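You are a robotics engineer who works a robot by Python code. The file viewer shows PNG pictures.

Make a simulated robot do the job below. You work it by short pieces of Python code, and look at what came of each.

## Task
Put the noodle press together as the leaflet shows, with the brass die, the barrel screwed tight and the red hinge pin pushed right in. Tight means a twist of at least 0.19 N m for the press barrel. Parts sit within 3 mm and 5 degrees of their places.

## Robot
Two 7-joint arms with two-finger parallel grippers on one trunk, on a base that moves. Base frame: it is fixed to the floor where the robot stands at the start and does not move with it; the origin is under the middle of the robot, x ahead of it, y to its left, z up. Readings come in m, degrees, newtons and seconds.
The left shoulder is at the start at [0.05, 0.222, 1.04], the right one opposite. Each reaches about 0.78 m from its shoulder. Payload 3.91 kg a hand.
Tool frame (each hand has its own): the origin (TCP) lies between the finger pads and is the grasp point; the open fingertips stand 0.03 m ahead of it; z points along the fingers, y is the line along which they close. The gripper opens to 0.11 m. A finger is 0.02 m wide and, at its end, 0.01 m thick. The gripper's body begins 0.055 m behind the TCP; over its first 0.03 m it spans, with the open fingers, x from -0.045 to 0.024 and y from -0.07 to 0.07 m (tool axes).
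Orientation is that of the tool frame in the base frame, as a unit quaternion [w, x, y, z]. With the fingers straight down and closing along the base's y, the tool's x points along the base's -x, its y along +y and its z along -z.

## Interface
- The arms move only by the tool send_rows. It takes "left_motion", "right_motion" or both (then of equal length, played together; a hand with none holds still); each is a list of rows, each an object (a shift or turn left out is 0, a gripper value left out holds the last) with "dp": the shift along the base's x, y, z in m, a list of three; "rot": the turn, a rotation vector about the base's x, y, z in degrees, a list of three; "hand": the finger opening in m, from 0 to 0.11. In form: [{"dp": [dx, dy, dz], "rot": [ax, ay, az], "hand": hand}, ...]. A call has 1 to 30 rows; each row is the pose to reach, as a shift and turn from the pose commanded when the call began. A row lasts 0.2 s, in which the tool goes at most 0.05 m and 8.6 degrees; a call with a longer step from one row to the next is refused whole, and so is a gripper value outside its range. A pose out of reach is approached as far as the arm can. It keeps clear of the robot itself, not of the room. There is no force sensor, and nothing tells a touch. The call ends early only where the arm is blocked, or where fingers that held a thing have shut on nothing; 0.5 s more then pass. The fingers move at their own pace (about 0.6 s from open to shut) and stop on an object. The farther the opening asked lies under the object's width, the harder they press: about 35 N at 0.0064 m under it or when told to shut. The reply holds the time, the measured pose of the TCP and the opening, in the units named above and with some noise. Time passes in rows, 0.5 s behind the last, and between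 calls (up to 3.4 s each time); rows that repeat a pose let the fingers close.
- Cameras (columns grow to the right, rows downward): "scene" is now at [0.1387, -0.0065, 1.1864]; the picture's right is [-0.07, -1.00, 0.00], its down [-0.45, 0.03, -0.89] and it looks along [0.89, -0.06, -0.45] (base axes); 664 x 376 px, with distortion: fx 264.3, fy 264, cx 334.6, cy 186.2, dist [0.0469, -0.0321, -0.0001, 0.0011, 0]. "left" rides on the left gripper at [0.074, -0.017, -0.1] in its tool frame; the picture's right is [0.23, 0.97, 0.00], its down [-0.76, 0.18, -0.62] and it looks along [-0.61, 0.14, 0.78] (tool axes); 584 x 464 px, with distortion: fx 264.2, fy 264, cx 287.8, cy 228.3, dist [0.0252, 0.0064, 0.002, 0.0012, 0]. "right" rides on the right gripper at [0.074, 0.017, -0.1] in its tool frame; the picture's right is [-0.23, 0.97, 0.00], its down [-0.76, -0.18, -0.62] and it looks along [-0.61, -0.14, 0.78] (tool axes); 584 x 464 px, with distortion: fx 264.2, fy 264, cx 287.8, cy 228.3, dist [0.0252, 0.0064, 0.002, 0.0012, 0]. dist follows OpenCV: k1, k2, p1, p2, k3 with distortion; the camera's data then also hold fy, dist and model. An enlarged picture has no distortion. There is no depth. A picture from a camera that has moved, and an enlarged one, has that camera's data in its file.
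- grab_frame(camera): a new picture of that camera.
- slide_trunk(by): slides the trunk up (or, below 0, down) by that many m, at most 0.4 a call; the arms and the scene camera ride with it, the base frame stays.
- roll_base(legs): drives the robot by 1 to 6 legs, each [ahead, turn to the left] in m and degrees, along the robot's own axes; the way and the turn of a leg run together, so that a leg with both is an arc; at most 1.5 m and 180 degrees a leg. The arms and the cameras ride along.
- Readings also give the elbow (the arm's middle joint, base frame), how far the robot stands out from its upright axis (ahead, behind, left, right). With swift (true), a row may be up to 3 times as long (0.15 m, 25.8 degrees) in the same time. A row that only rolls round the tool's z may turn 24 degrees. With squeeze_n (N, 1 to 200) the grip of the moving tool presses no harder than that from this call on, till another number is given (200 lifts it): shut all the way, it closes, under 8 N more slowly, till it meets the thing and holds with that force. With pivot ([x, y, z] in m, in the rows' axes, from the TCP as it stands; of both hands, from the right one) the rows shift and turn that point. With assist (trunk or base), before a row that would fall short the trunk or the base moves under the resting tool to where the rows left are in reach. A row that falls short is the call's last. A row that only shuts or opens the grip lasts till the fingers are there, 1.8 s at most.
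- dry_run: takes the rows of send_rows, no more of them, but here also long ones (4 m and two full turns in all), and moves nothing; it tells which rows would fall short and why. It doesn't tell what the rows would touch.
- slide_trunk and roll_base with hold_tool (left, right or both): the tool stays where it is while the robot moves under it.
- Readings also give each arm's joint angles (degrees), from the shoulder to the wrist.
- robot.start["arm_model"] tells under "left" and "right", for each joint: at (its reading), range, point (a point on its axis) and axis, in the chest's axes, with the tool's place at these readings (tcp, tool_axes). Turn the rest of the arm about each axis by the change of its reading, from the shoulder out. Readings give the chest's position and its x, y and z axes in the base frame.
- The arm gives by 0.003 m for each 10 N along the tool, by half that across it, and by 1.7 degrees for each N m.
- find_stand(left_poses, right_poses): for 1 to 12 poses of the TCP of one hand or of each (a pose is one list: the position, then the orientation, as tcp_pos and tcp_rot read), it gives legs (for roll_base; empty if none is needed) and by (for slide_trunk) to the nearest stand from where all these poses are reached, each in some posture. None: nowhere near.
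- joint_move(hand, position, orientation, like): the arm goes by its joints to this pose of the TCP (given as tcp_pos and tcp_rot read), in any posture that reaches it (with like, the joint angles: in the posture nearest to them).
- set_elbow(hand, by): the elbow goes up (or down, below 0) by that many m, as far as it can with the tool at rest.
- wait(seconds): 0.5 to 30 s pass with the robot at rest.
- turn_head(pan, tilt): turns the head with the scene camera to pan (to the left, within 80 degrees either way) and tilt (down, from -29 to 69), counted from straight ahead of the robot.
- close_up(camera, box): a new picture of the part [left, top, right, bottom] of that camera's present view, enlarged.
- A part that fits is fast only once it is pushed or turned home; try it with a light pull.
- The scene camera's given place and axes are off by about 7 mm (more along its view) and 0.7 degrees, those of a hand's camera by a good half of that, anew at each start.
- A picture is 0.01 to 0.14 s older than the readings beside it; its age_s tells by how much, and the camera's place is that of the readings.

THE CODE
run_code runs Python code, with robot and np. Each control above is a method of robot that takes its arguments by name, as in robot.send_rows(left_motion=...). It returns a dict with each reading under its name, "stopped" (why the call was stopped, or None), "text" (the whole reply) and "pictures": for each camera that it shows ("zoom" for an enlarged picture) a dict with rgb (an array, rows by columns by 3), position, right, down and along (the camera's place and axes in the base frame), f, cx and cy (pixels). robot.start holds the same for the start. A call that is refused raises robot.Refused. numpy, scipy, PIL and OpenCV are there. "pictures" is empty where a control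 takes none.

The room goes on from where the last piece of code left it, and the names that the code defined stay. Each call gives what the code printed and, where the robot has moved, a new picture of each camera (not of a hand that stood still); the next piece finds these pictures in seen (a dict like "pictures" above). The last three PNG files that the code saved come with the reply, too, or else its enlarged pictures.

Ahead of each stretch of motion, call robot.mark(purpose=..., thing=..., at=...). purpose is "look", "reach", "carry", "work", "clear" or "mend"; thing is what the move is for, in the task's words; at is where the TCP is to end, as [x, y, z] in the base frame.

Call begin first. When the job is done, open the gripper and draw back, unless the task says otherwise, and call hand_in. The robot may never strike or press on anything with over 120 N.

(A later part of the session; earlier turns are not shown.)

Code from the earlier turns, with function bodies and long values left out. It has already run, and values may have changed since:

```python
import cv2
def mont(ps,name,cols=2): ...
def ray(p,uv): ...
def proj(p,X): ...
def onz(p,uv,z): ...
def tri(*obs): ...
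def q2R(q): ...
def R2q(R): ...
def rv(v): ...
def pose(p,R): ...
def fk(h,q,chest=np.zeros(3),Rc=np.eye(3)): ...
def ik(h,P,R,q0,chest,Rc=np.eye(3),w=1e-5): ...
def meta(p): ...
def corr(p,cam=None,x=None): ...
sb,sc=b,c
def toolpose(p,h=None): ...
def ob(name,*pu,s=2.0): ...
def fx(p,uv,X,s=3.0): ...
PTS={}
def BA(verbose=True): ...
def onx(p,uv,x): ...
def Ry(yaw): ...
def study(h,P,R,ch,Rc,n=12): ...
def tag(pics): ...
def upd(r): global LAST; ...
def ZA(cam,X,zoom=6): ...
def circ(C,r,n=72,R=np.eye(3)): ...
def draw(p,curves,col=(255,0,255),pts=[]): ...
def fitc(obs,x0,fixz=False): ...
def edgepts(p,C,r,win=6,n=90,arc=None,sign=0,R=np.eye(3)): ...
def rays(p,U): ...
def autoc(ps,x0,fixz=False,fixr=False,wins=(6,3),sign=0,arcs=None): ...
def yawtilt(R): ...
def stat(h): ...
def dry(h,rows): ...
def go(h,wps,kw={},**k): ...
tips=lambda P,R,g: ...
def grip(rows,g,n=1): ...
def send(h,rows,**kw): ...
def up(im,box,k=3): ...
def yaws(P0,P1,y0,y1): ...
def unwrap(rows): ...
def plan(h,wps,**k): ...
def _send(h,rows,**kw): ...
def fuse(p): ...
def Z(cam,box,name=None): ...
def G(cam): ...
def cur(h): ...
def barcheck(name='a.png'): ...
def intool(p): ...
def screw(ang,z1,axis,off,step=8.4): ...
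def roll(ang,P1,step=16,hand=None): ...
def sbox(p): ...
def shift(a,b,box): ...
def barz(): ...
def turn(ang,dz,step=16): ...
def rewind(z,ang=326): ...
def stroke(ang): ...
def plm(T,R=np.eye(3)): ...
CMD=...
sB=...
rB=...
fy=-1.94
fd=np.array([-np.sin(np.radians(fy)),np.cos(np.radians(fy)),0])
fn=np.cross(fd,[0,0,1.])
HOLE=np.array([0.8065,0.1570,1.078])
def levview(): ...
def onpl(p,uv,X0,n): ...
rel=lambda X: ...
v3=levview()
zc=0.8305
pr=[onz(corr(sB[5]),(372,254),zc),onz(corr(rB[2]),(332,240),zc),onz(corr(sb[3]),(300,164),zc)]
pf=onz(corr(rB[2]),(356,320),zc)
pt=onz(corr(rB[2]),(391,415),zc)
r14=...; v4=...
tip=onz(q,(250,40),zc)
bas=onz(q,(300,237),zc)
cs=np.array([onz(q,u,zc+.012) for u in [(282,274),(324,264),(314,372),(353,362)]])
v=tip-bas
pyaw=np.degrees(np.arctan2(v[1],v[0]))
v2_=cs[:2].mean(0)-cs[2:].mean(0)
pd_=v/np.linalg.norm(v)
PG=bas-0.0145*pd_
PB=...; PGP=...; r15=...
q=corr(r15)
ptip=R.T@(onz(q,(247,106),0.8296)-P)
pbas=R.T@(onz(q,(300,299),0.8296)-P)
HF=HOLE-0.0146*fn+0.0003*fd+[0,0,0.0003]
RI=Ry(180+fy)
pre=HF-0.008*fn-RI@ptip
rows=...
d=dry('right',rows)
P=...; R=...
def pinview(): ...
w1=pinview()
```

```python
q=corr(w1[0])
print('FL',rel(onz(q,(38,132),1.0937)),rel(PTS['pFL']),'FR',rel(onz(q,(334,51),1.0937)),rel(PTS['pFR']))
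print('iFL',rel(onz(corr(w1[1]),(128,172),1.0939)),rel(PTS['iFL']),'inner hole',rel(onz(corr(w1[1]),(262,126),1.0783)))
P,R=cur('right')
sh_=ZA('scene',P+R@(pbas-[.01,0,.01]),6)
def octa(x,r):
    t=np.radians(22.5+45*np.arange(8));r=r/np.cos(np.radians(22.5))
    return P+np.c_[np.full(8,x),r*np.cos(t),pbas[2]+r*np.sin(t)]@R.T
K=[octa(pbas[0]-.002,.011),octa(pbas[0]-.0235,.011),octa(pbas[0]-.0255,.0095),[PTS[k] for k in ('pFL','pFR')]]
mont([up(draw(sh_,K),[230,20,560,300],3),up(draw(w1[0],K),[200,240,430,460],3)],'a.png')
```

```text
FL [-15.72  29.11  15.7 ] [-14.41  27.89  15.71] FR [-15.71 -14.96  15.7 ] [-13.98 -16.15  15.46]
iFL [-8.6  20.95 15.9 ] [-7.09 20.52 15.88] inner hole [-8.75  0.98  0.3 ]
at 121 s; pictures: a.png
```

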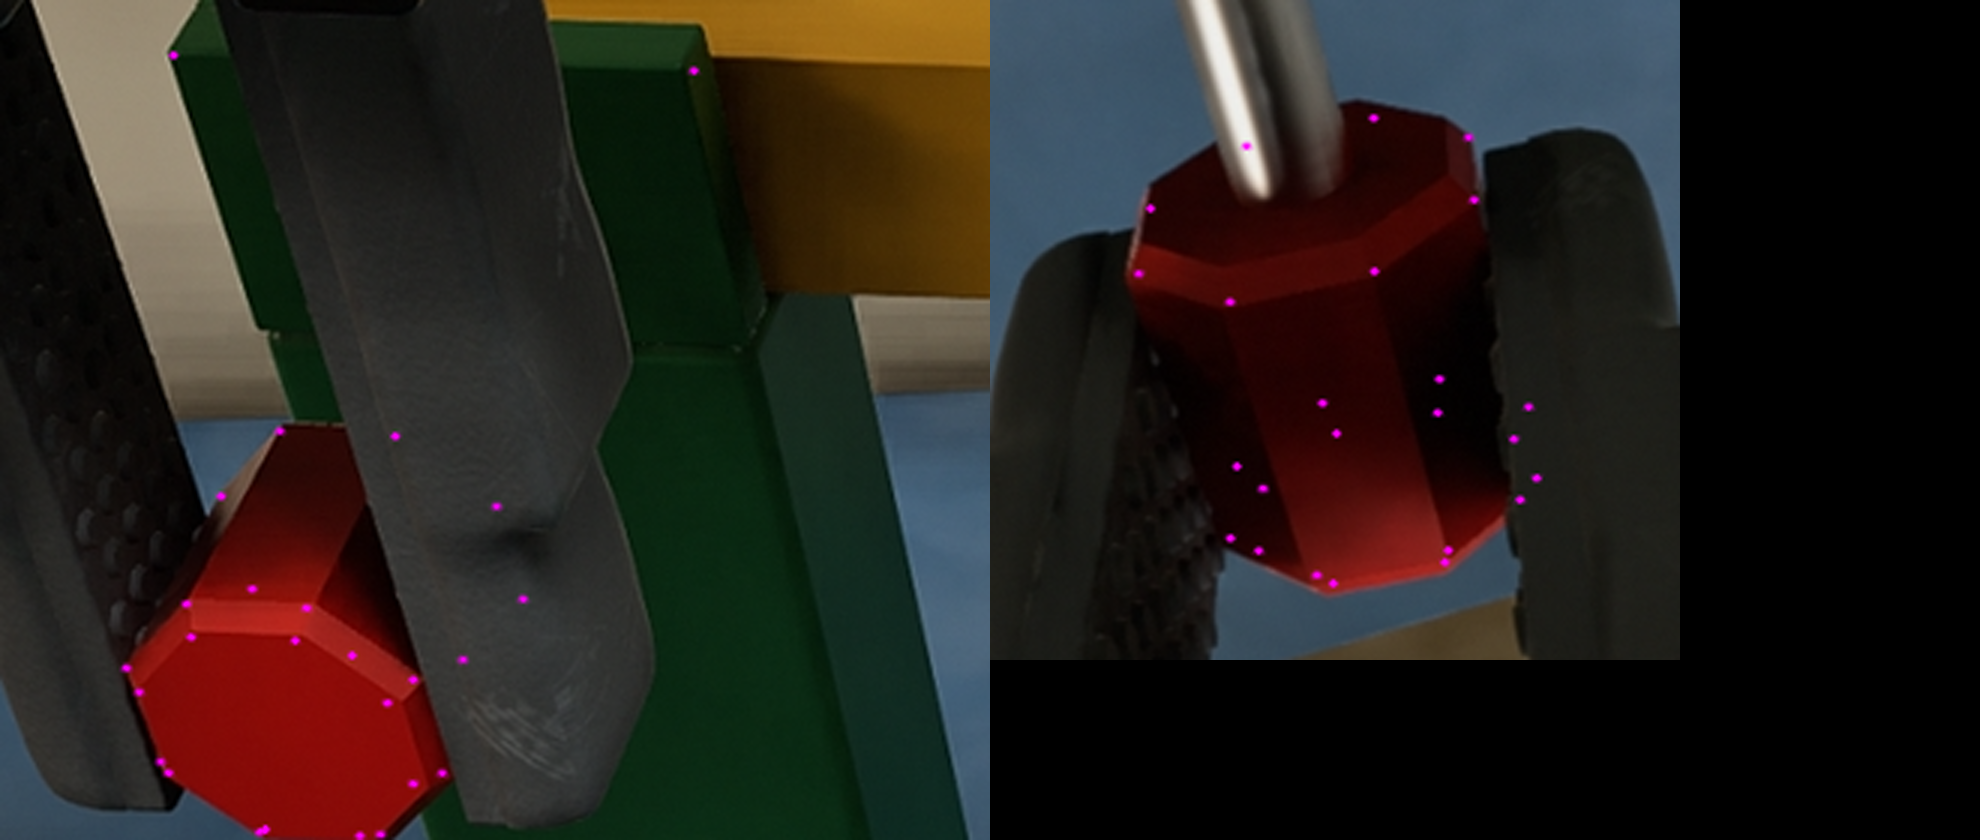

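```python
SB2=[255,110,365,172]
FR0=Z('scene',SB2)
def push(dist,v=0.005,dz=0):
    c0=CMD['right'][0]+[0,0,dz];n=max(1,int(np.ceil(abs(dist)/v)))
    send('right',[{'dp':[float(x) for x in fn*dist*i/n+[0,0,dz]]} for i in range(1,n+1)])
    P,R=stat('right');print('lag n,d,z',rel(P)-rel(CMD['right'][0]))
    w=pinview();print('frame shift scene',shift(FR0,Z('scene',SB2),[200,0,664,377]),'pin in hand',shift(w1[0],w[0],[150,270,460,460]))
    return w
robot.mark(purpose="work",thing="red hinge pin",at=[float(x) for x in CMD['right'][0]+0.0415*fn])
w2=push(0.019,dz=0.0006)
```

```text
["right joints allow a turn about the tool's z of: [100.0, -240.0]"]
right t 122.7 [0.754  0.1592 1.1017] (178.04, array([0.07, 0.24])) read [0.7543, 0.1593, 1.1013] g 0.022 q [110.0, -12.9, -98.2, 57.9, -66.9, 89.8, 73.7] elb [0.6453, -0.1076, 1.2829] chest 1.1889
lag n,d,z [0.42 0.28 0.43]
tip [-3.15  0.66  1.39] base [-38.06   0.98   1.34]
frame shift scene [0.1 0. ] pin in hand [-0. -0.]
at 123 s; pictures: scene, right, a.png
```

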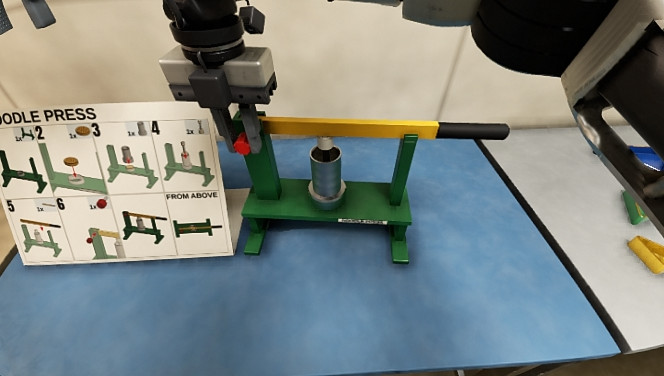

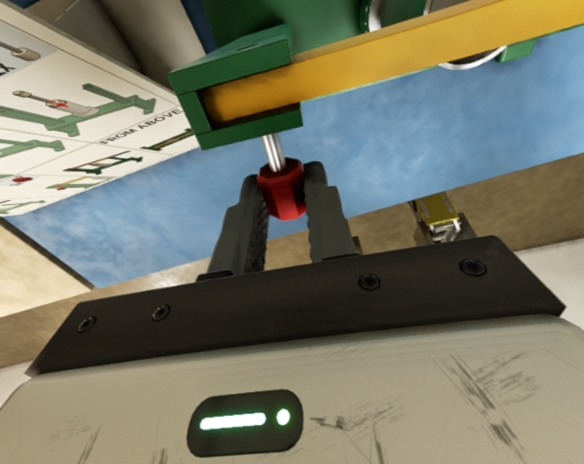

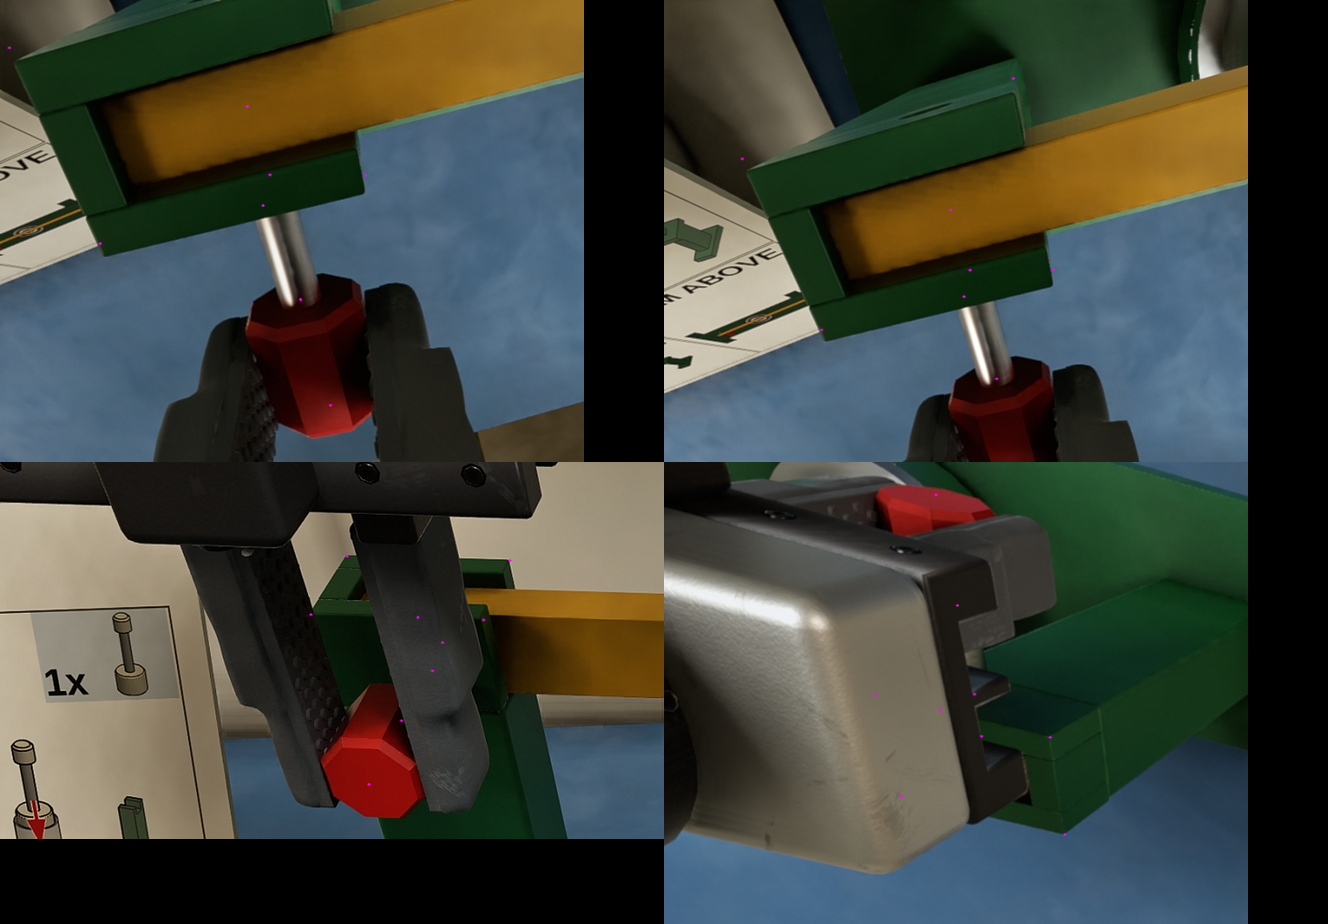

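```python
w3=push(0.016,v=0.004,dz=-0.0002)
```

```text
["right joints allow a turn about the tool's z of: [110.0, -240.0]"]
right t 123.8 [0.7696 0.1581 1.1006] (178.02, array([-0.01,  0.2 ])) read [0.7697, 0.1583, 1.1005] g 0.022 q [109.2, -14.0, -98.5, 53.3, -67.2, 90.7, 70.3] elb [0.6476, -0.1015, 1.2817] chest 1.1889
lag n,d,z [ 0.09 -0.27 -0.47]
tip [12.49  0.07  0.21] base [-22.42   0.4    0.22]
frame shift scene [0.3 0.1] pin in hand [ 0.1 -0.1]
at 124 s; pictures: scene, right, a.png
```

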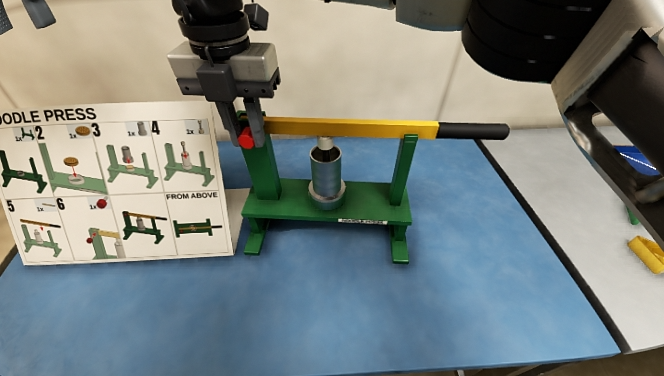

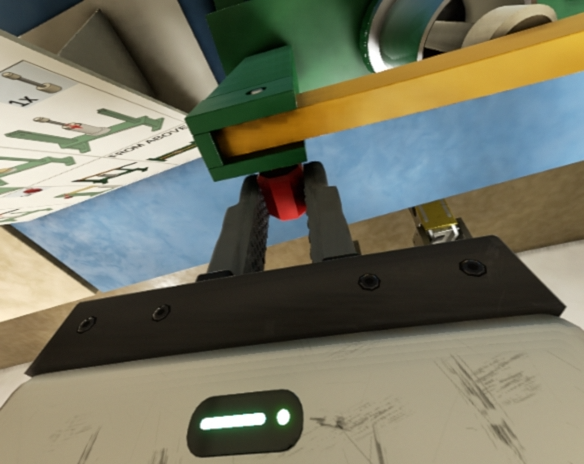

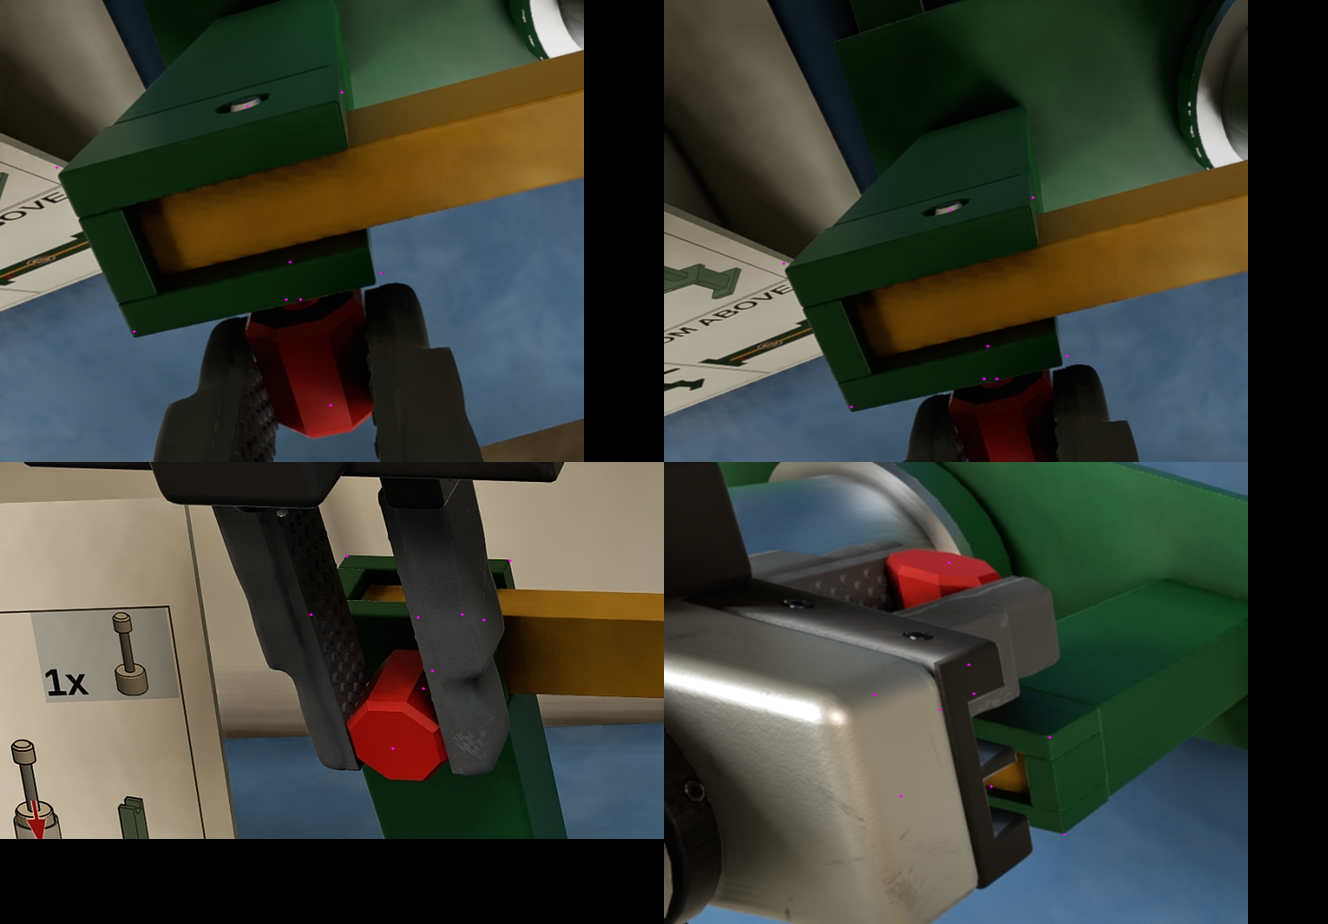

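```python
w4=push(0.0075,v=0.0025)
```

```text
["right joints allow a turn about the tool's z of: [110.0, -240.0]"]
right t 124.7 [0.775  0.1578 1.1019] (178.06, array([0.09, 0.25])) read [0.7752, 0.1576, 1.1021] g 0.022 q [108.8, -14.7, -98.7, 50.9, -67.4, 91.1, 68.7] elb [0.6473, -0.0985, 1.2749] chest 1.1889
lag n,d,z [-1.99 -0.38  0.86]
tip [17.94  0.01  1.64] base [-16.97   0.32   1.58]
frame shift scene [0.3 0.1] pin in hand [ 0.1 -0.2]
at 125 s; pictures: scene, right, a.png
```

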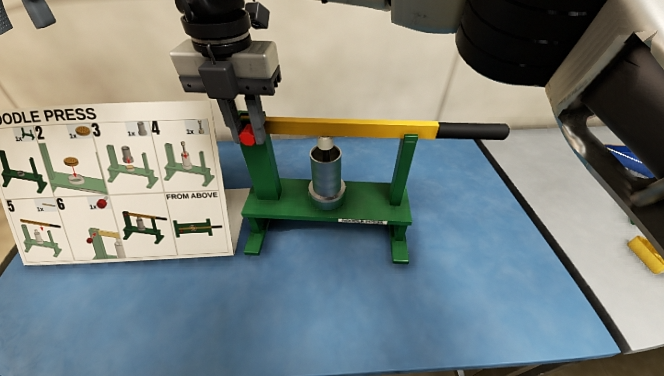

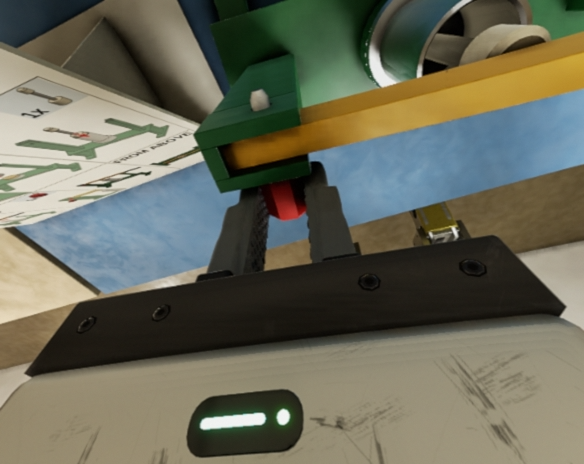

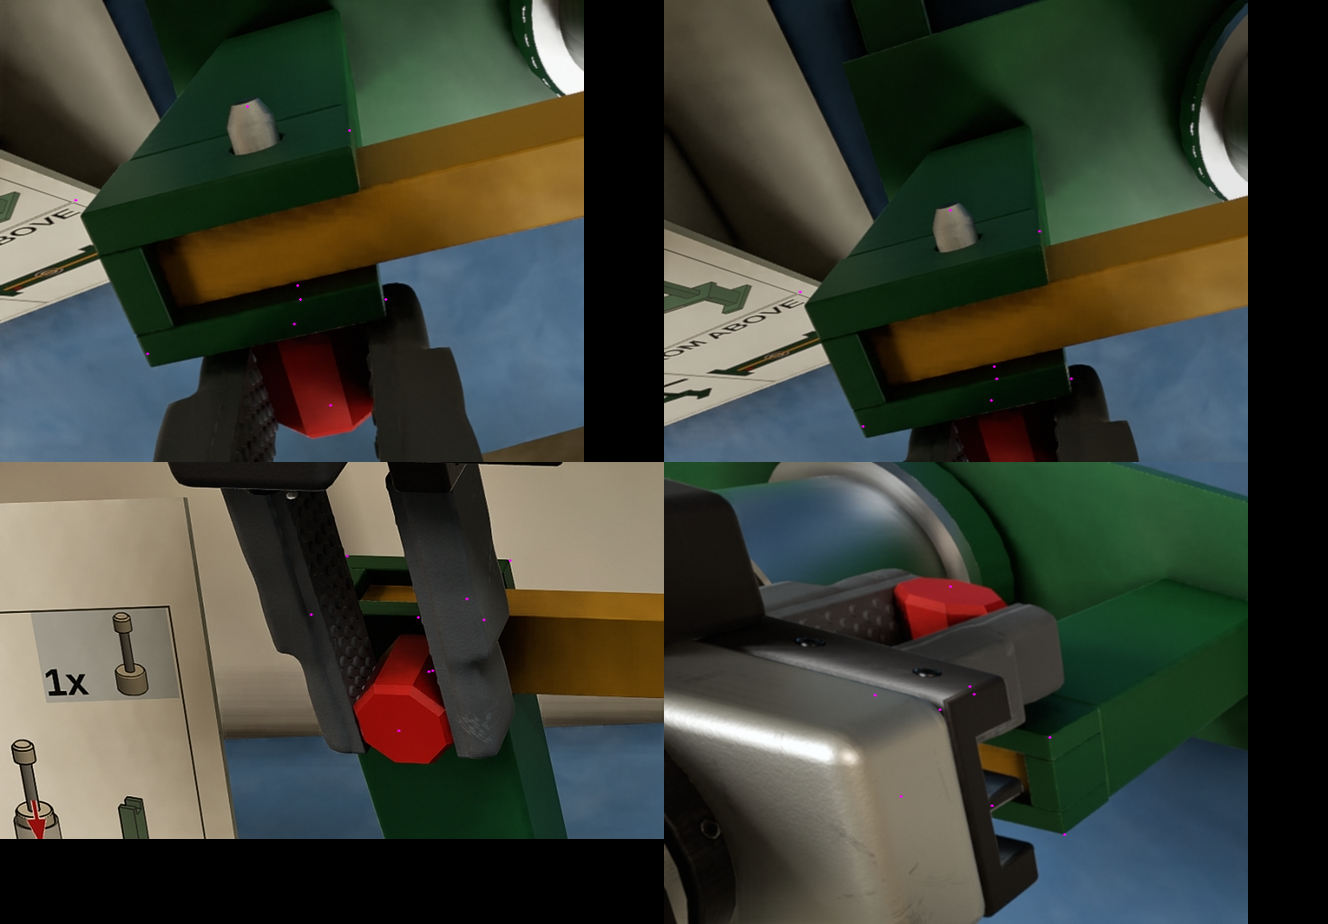

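```python
def gap(w,uvs):
    P,R=toolpose(w[0]);q=corr(w[0]);zt=(P+R@pbas)[2]+0.0155
    X=np.array([R.T@(onz(q,u,zt)-P) for u in uvs]);print('post corners from head face, mm',((X-pbas)*1e3).round(2))
gap(w3,[(135,337),(376,285),(58,176),(347,104)])
gap(w4,[(151,367),(386,315),(81,214),(356,146)])
w5=push(0.0018,v=0.001)
print('post shift in hand cam',shift(w4[0],w5[0],[60,165,260,330]))
```

```text
post corners from head face, mm [[  6.87 -27.82 -15.41]
 [  6.66  15.37 -15.56]
 [ 35.11 -28.11 -15.41]
 [ 34.59  16.52 -15.57]]
post corners from head face, mm [[  0.45 -27.48 -15.38]
 [  0.84  16.01 -15.57]
 [ 29.   -27.35 -15.33]
 [ 28.8   16.61 -15.53]]
["right joints allow a turn about the tool's z of: [110.0, -240.0]"]
right t 125.3 [0.7755 0.1579 1.1021] (178.14, array([-0.2 ,  0.03])) read [0.7755, 0.1579, 1.1022] g 0.022 q [108.7, -15.1, -98.7, 50.1, -67.3, 91.4, 68.2] elb [0.6452, -0.0992, 1.2761] chest 1.1894
lag n,d,z [-3.34 -0.31  1.06]
tip [18.28  0.06  1.58] base [-16.63   0.32   1.7 ]
frame shift scene [ 0.2 -0.2] pin in hand [0.2 0.1]
post shift in hand cam [ 1.  -1.2]
at 125 s; pictures: scene, a.png
```

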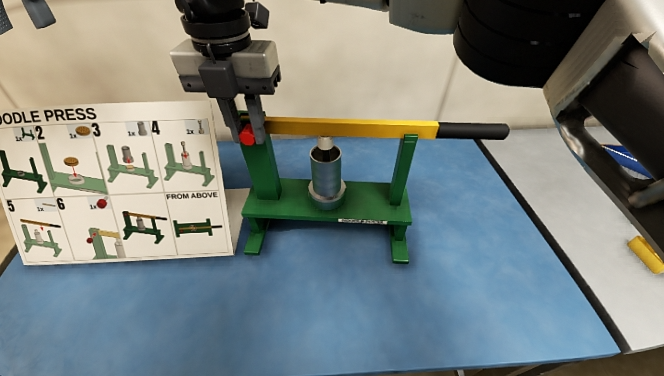

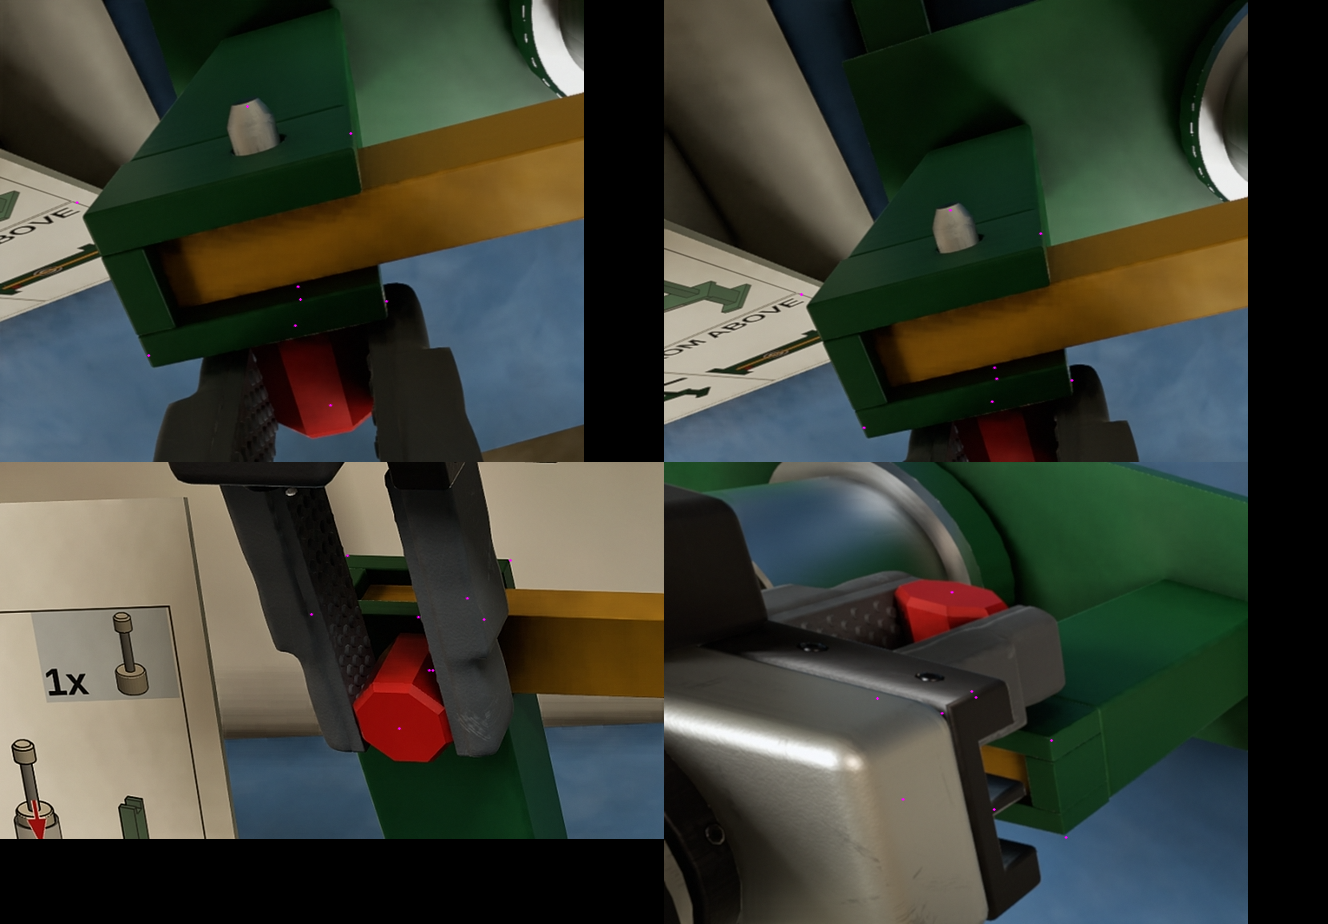

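```python
w6=push(-0.0039,v=0.002)
print('post shift in hand cam',shift(w4[0],w6[0],[60,165,260,330]))
mont([up(w[0],[60,80,420,400],2) for w in (w4,w6)],'b.png')
```

```text
["right joints allow a turn about the tool's z of: [110.0, -240.0]"]
right t 126.0 [0.7744 0.1583 1.1012] (178.09, array([0.13, 0.24])) read [0.7747, 0.1586, 1.1013] g 0.022 q [108.9, -14.5, -98.7, 51.5, -67.4, 91.0, 69.2] elb [0.6445, -0.0998, 1.2789] chest 1.1894
lag n,d,z [-0.5   0.03  0.18]
tip [17.35  0.45  0.98] base [-17.56   0.73   0.9 ]
frame shift scene [0.2 0.1] pin in hand [0.2 0. ]
post shift in hand cam [-1.  -2.9]
at 126 s; pictures: scene, a.png, b.png
```

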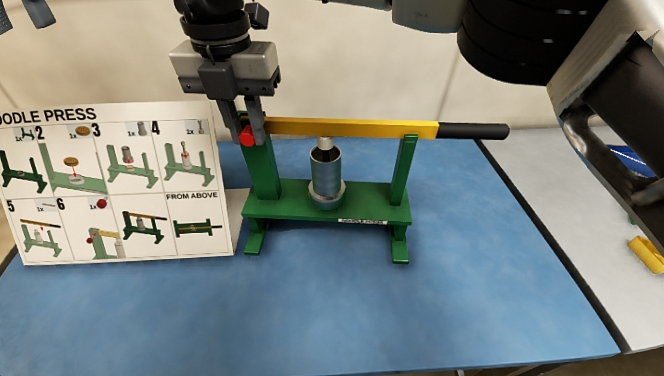

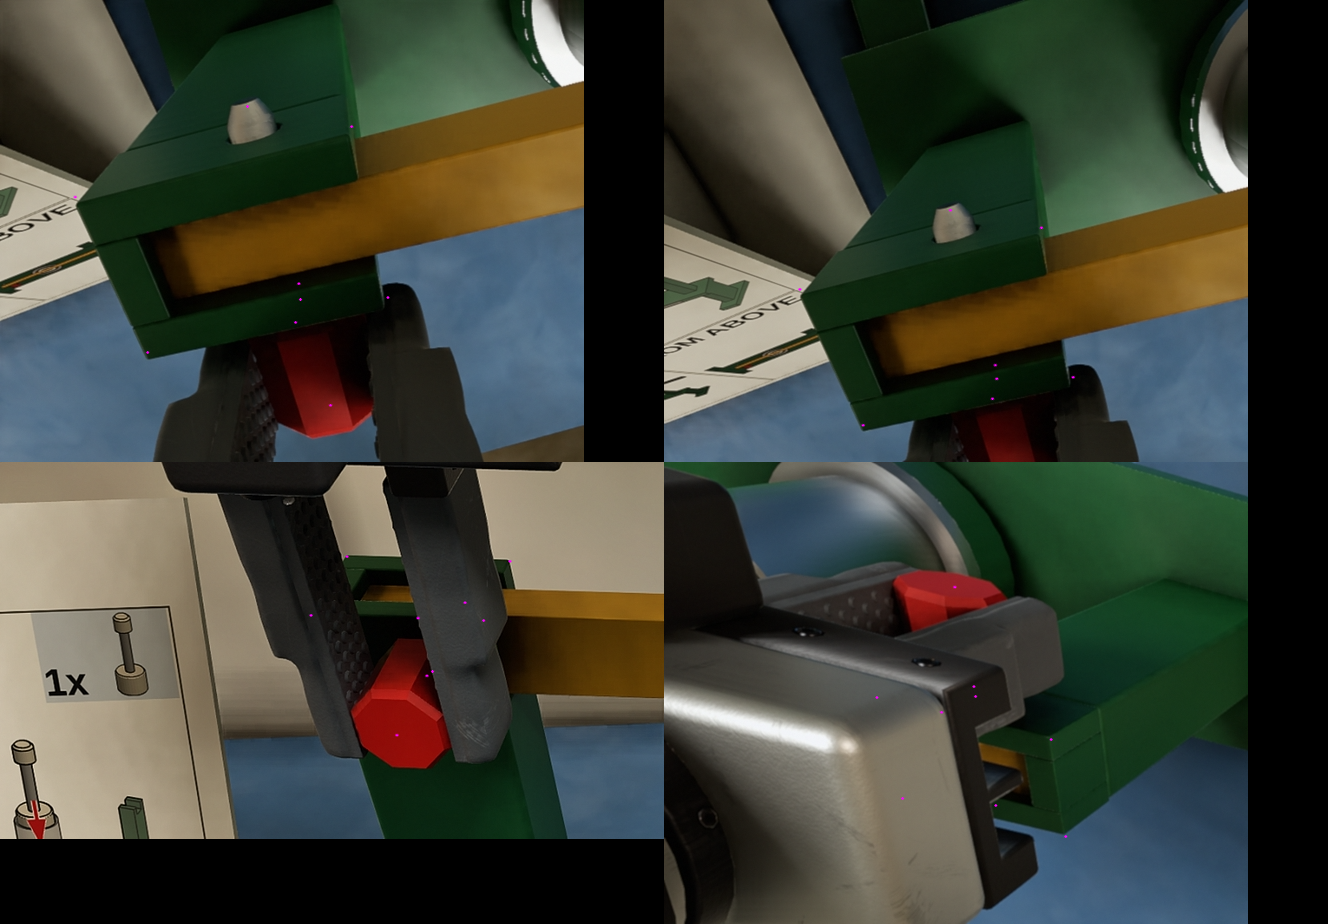

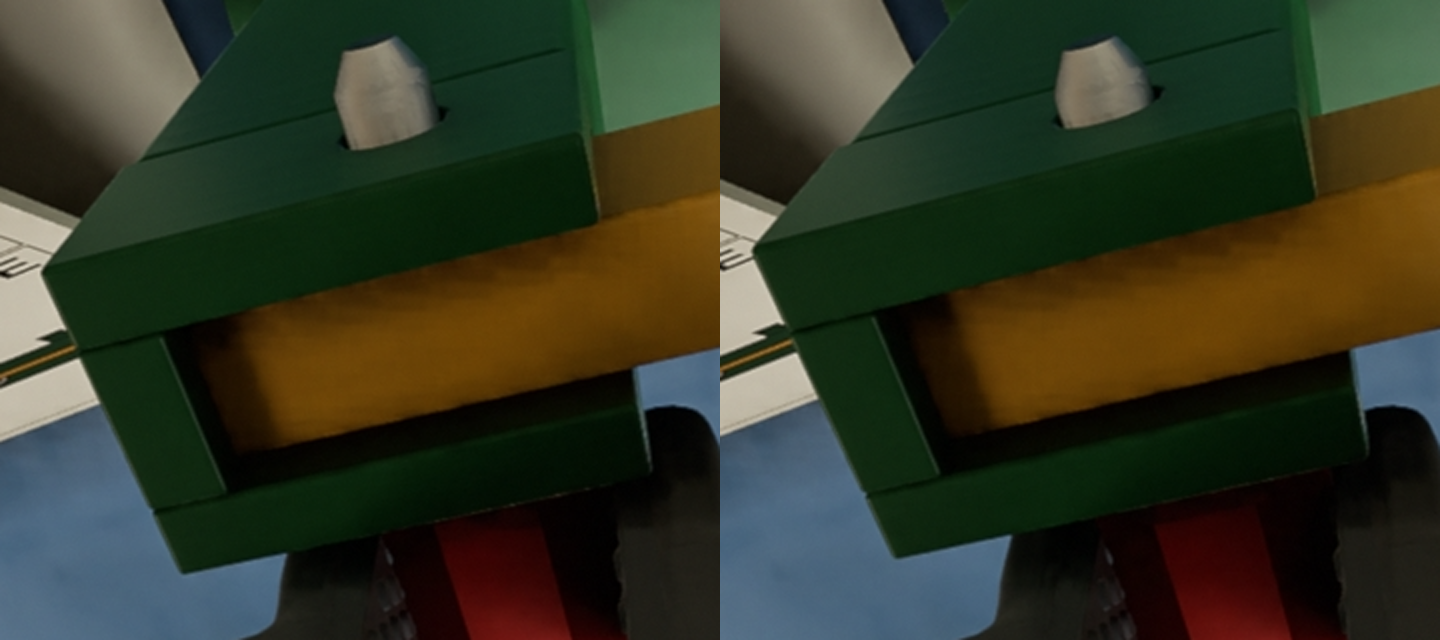

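```python
gap(w1,[(38,132),(334,51)]);gap(w2,[(103,256),(365,192)]);gap(w6,[(148,358),(384,307),(77,203),(354,135)])
def tm(a,b,box,m=20):
    A=a['rgb'][box[1]:box[3],box[0]:box[2]].astype(np.float32);B=b['rgb'][box[1]-m:box[3]+m,box[0]-m:box[2]+m].astype(np.float32)
    c=cv2.matchTemplate(B,A,cv2.TM_CCOEFF_NORMED);y,x=np.unravel_index(c.argmax(),c.shape)
    f=lambda l,c0,r:0.5*(l-r)/(l-2*c0+r)
    if 0<x<2*m and 0<y<2*m: return np.round([x-m+f(c[y,x-1],c[y,x],c[y,x+1]),y-m+f(c[y-1,x],c[y,x],c[y+1,x])],1)
    return np.array([x-m,y-m])
def depth(w): print('vs w4 px: hole',tm(w4[0],w[0],[222,136,295,165]),'corner',tm(w4[0],w[0],[70,195,170,275]))
depth(w5);depth(w6)
robot.mark(purpose="work",thing="red hinge pin",at=[float(x) for x in CMD['right'][0]+0.003*fn])
w7=push(0.0064,v=0.0017);depth(w7)
mont([up(w[0],[60,80,420,400],2) for w in (w4,w7)],'b.png')
```

```text
post corners from head face, mm [[ 41.44 -28.03 -15.39]
 [ 41.38  16.19 -15.58]]
post corners from head face, mm [[ 21.89 -26.93 -15.36]
 [ 22.    16.59 -15.55]]
post corners from head face, mm [[  2.34 -27.27 -15.38]
 [  2.4   15.94 -15.56]
 [ 30.7  -27.19 -15.32]
 [ 30.33  16.63 -15.51]]
vs w4 px: hole [0.5 1.3] corner [ 1.2 -1.6]
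vs w4 px: hole [ -2.8 -10.7] corner [-1.6 -3.2]
["right joints allow a turn about the tool's z of: [110.0, -240.0]"]
right t 126.9 [0.7766 0.1586 1.1014] (178.29, array([-0.24,  0.13])) read [0.7765, 0.1587, 1.1012] g 0.022 q [108.6, -15.3, -98.7, 49.6, -67.3, 91.5, 67.9] elb [0.6463, -0.0947, 1.2743] chest 1.1891
lag n,d,z [-4.78  0.41  0.35]
tip [19.33  0.95  0.84] base [-15.58   1.12   0.98]
frame shift scene [-0.1 -0.4] pin in hand [0.  0.2]
vs w4 px: hole [0.6 1.4] corner [ 2.7 -3.1]
at 127 s; pictures: scene, a.png, b.png
```

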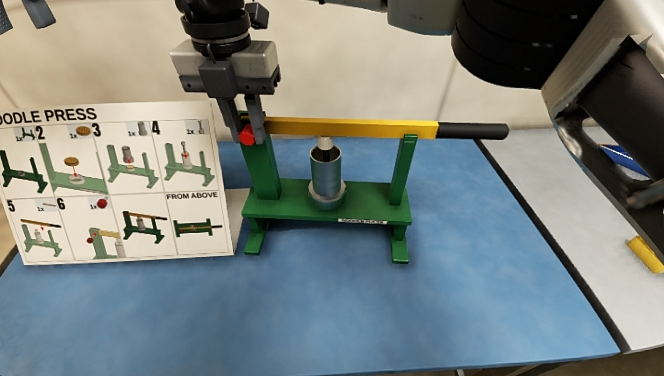

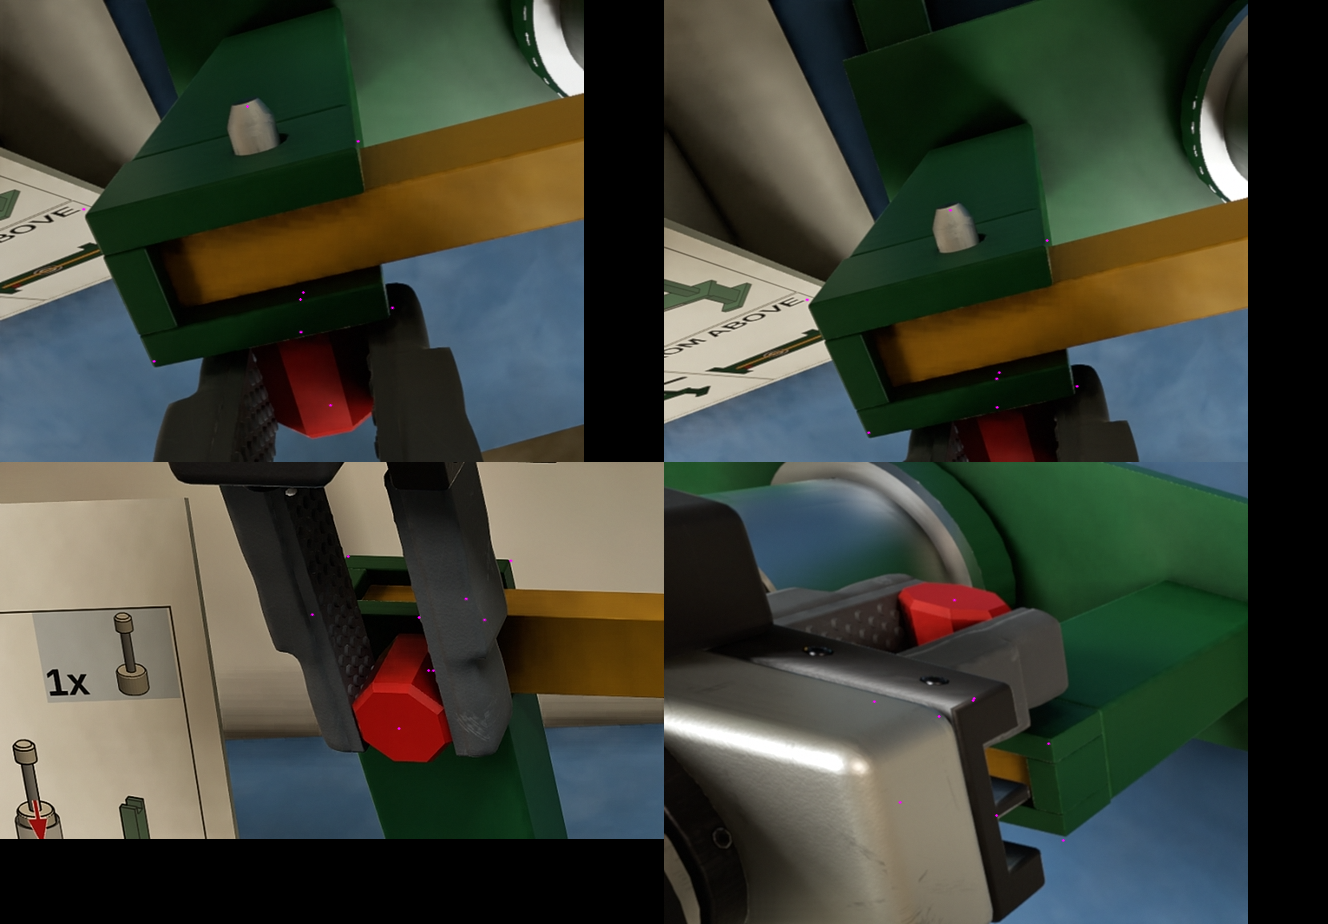

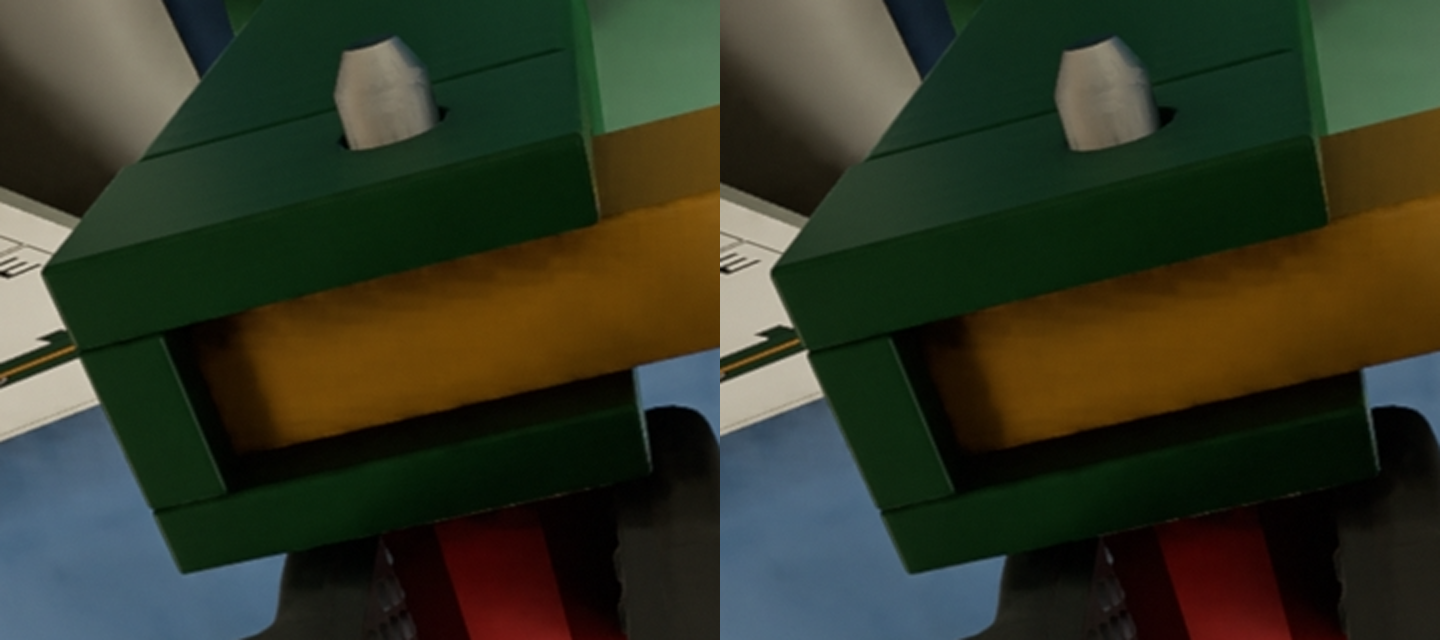

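```python
w8=push(-0.0045,v=0.0023);depth(w8)
mont([up(w[0],[60,80,420,400],2) for w in (w7,w8)],'b.png')
```

```text
["right joints allow a turn about the tool's z of: [110.0, -240.0]"]
right t 127.6 [0.7764 0.1589 1.101 ] (178.0, array([-0.01,  0.26])) read [0.7764, 0.1589, 1.101] g 0.022 q [108.8, -15.0, -98.7, 50.5, -67.4, 91.2, 68.6] elb [0.6455, -0.0972, 1.2771] chest 1.1889
lag n,d,z [-0.47  0.79 -0.04]
tip [19.23  1.13  0.65] base [-15.68   1.47   0.66]
frame shift scene [0.2 0.2] pin in hand [ 0.2 -0.1]
vs w4 px: hole [0.6 1.2] corner [ 4.1 -1.1]
at 128 s; pictures: scene, a.png, b.png
```

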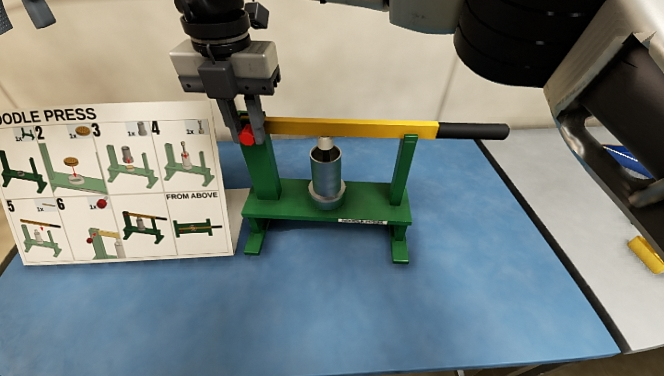

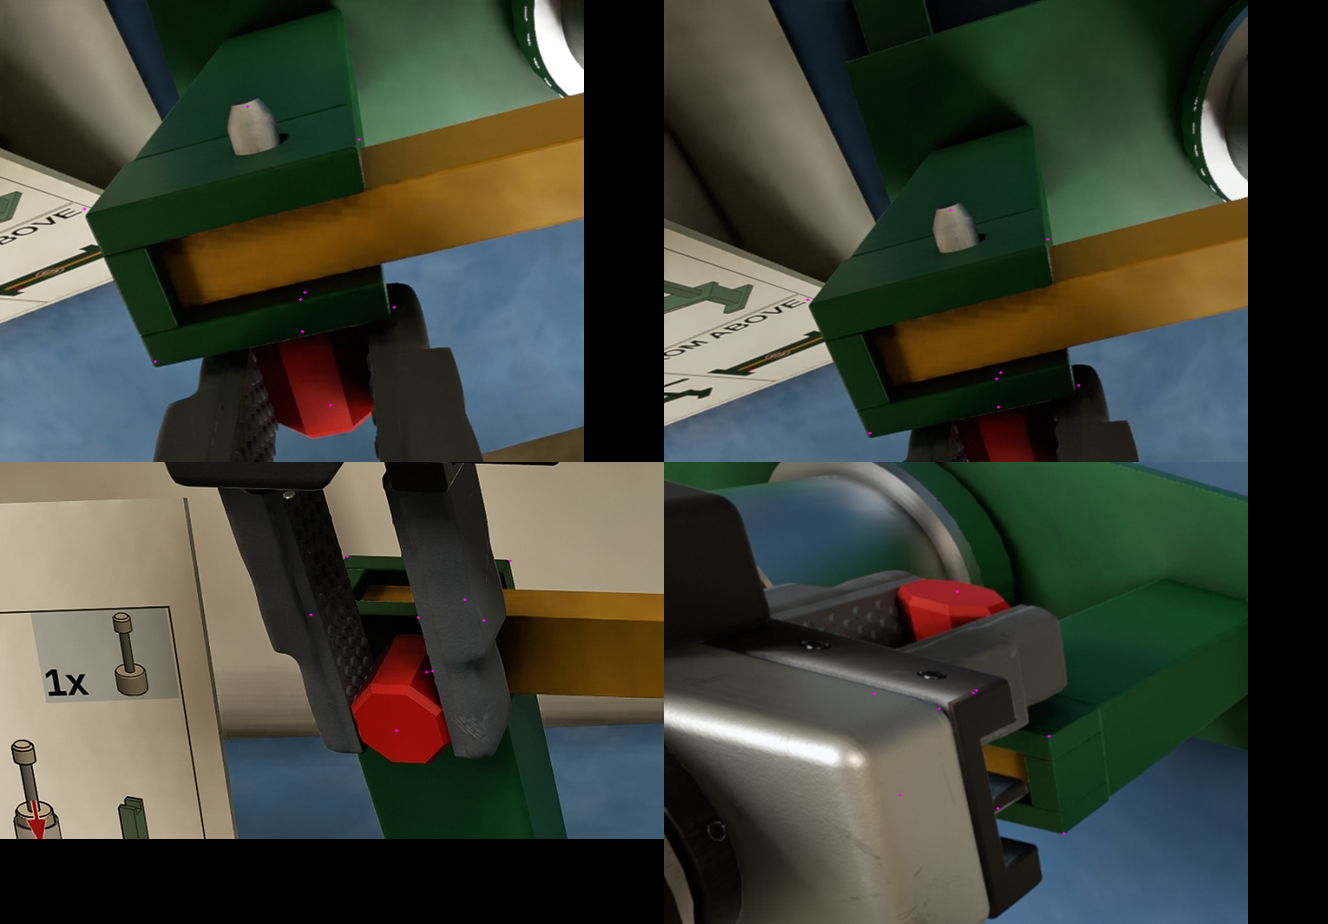

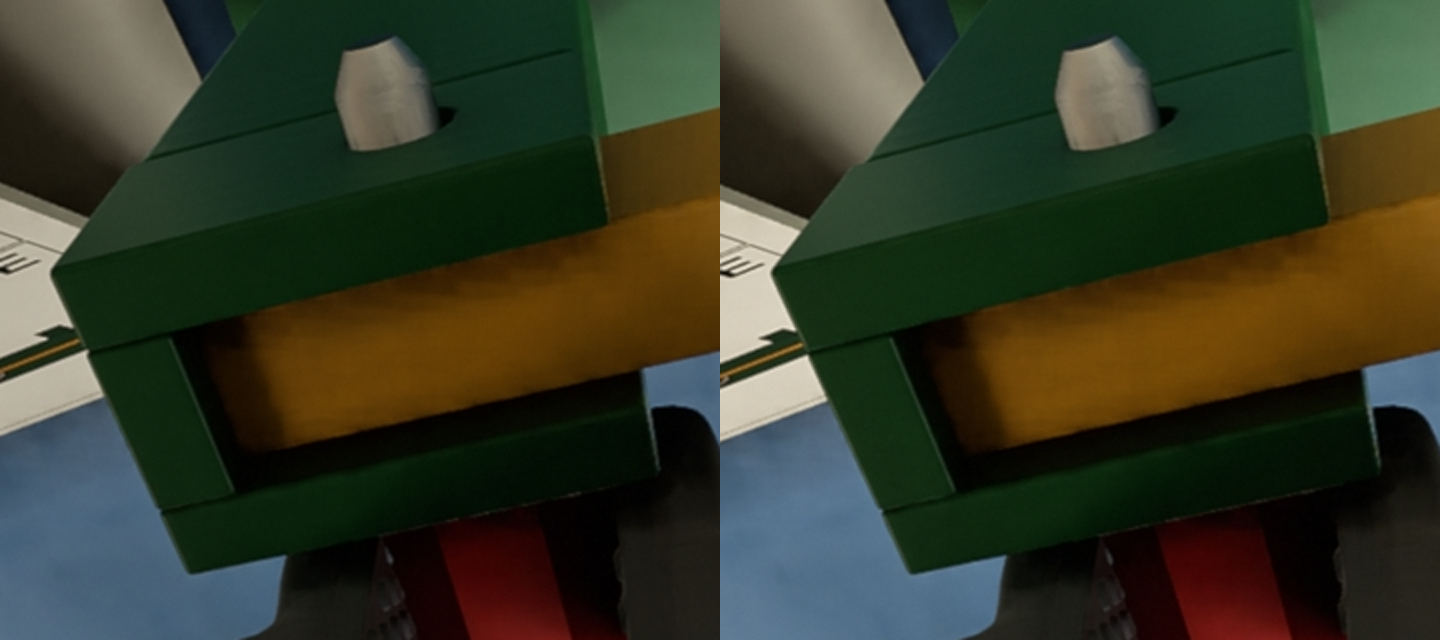

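```python
dd=-0.0014*fn
send('right',[{'dp':[0,0,0],'hand':0.0},{'dp':[float(x) for x in dd/2]},{'dp':[float(x) for x in dd]}],squeeze_n=3)
P,R=stat('right');print('lag',rel(P)-rel(CMD['right'][0]))
w9=pinview();depth(w9);print('tip',tm(w8[0],w9[0],[225,92,280,125]),'head',tm(w8[0],w9[0],[275,390,365,440]),'post',tm(w8[0],w9[0],[130,230,200,340]))
mont([up(w[0],[60,80,420,450],2) for w in (w8,w9)],'b.png')
```

```text
["right joints allow a turn about the tool's z of: [110.0, -240.0]"]
right t 128.4 [0.7754 0.1588 1.101 ] (177.99, array([0.05, 0.23])) read [0.7759, 0.1587, 1.1013] g 0.0228 q [108.8, -14.8, -98.7, 51.0, -67.4, 91.1, 68.9] elb [0.6433, -0.0998, 1.2767] chest 1.1889
lag [-0.03  0.58 -0.05]
tip [18.28  0.9   0.68] base [-16.63   1.25   0.65]
vs w4 px: hole [-1.1 -4.5] corner [ 0.8 -2.1]
tip [ 0. -0.] head [-0.1 -0.1] post [-4.  -4.1]
at 128 s; pictures: scene, a.png, b.png
```

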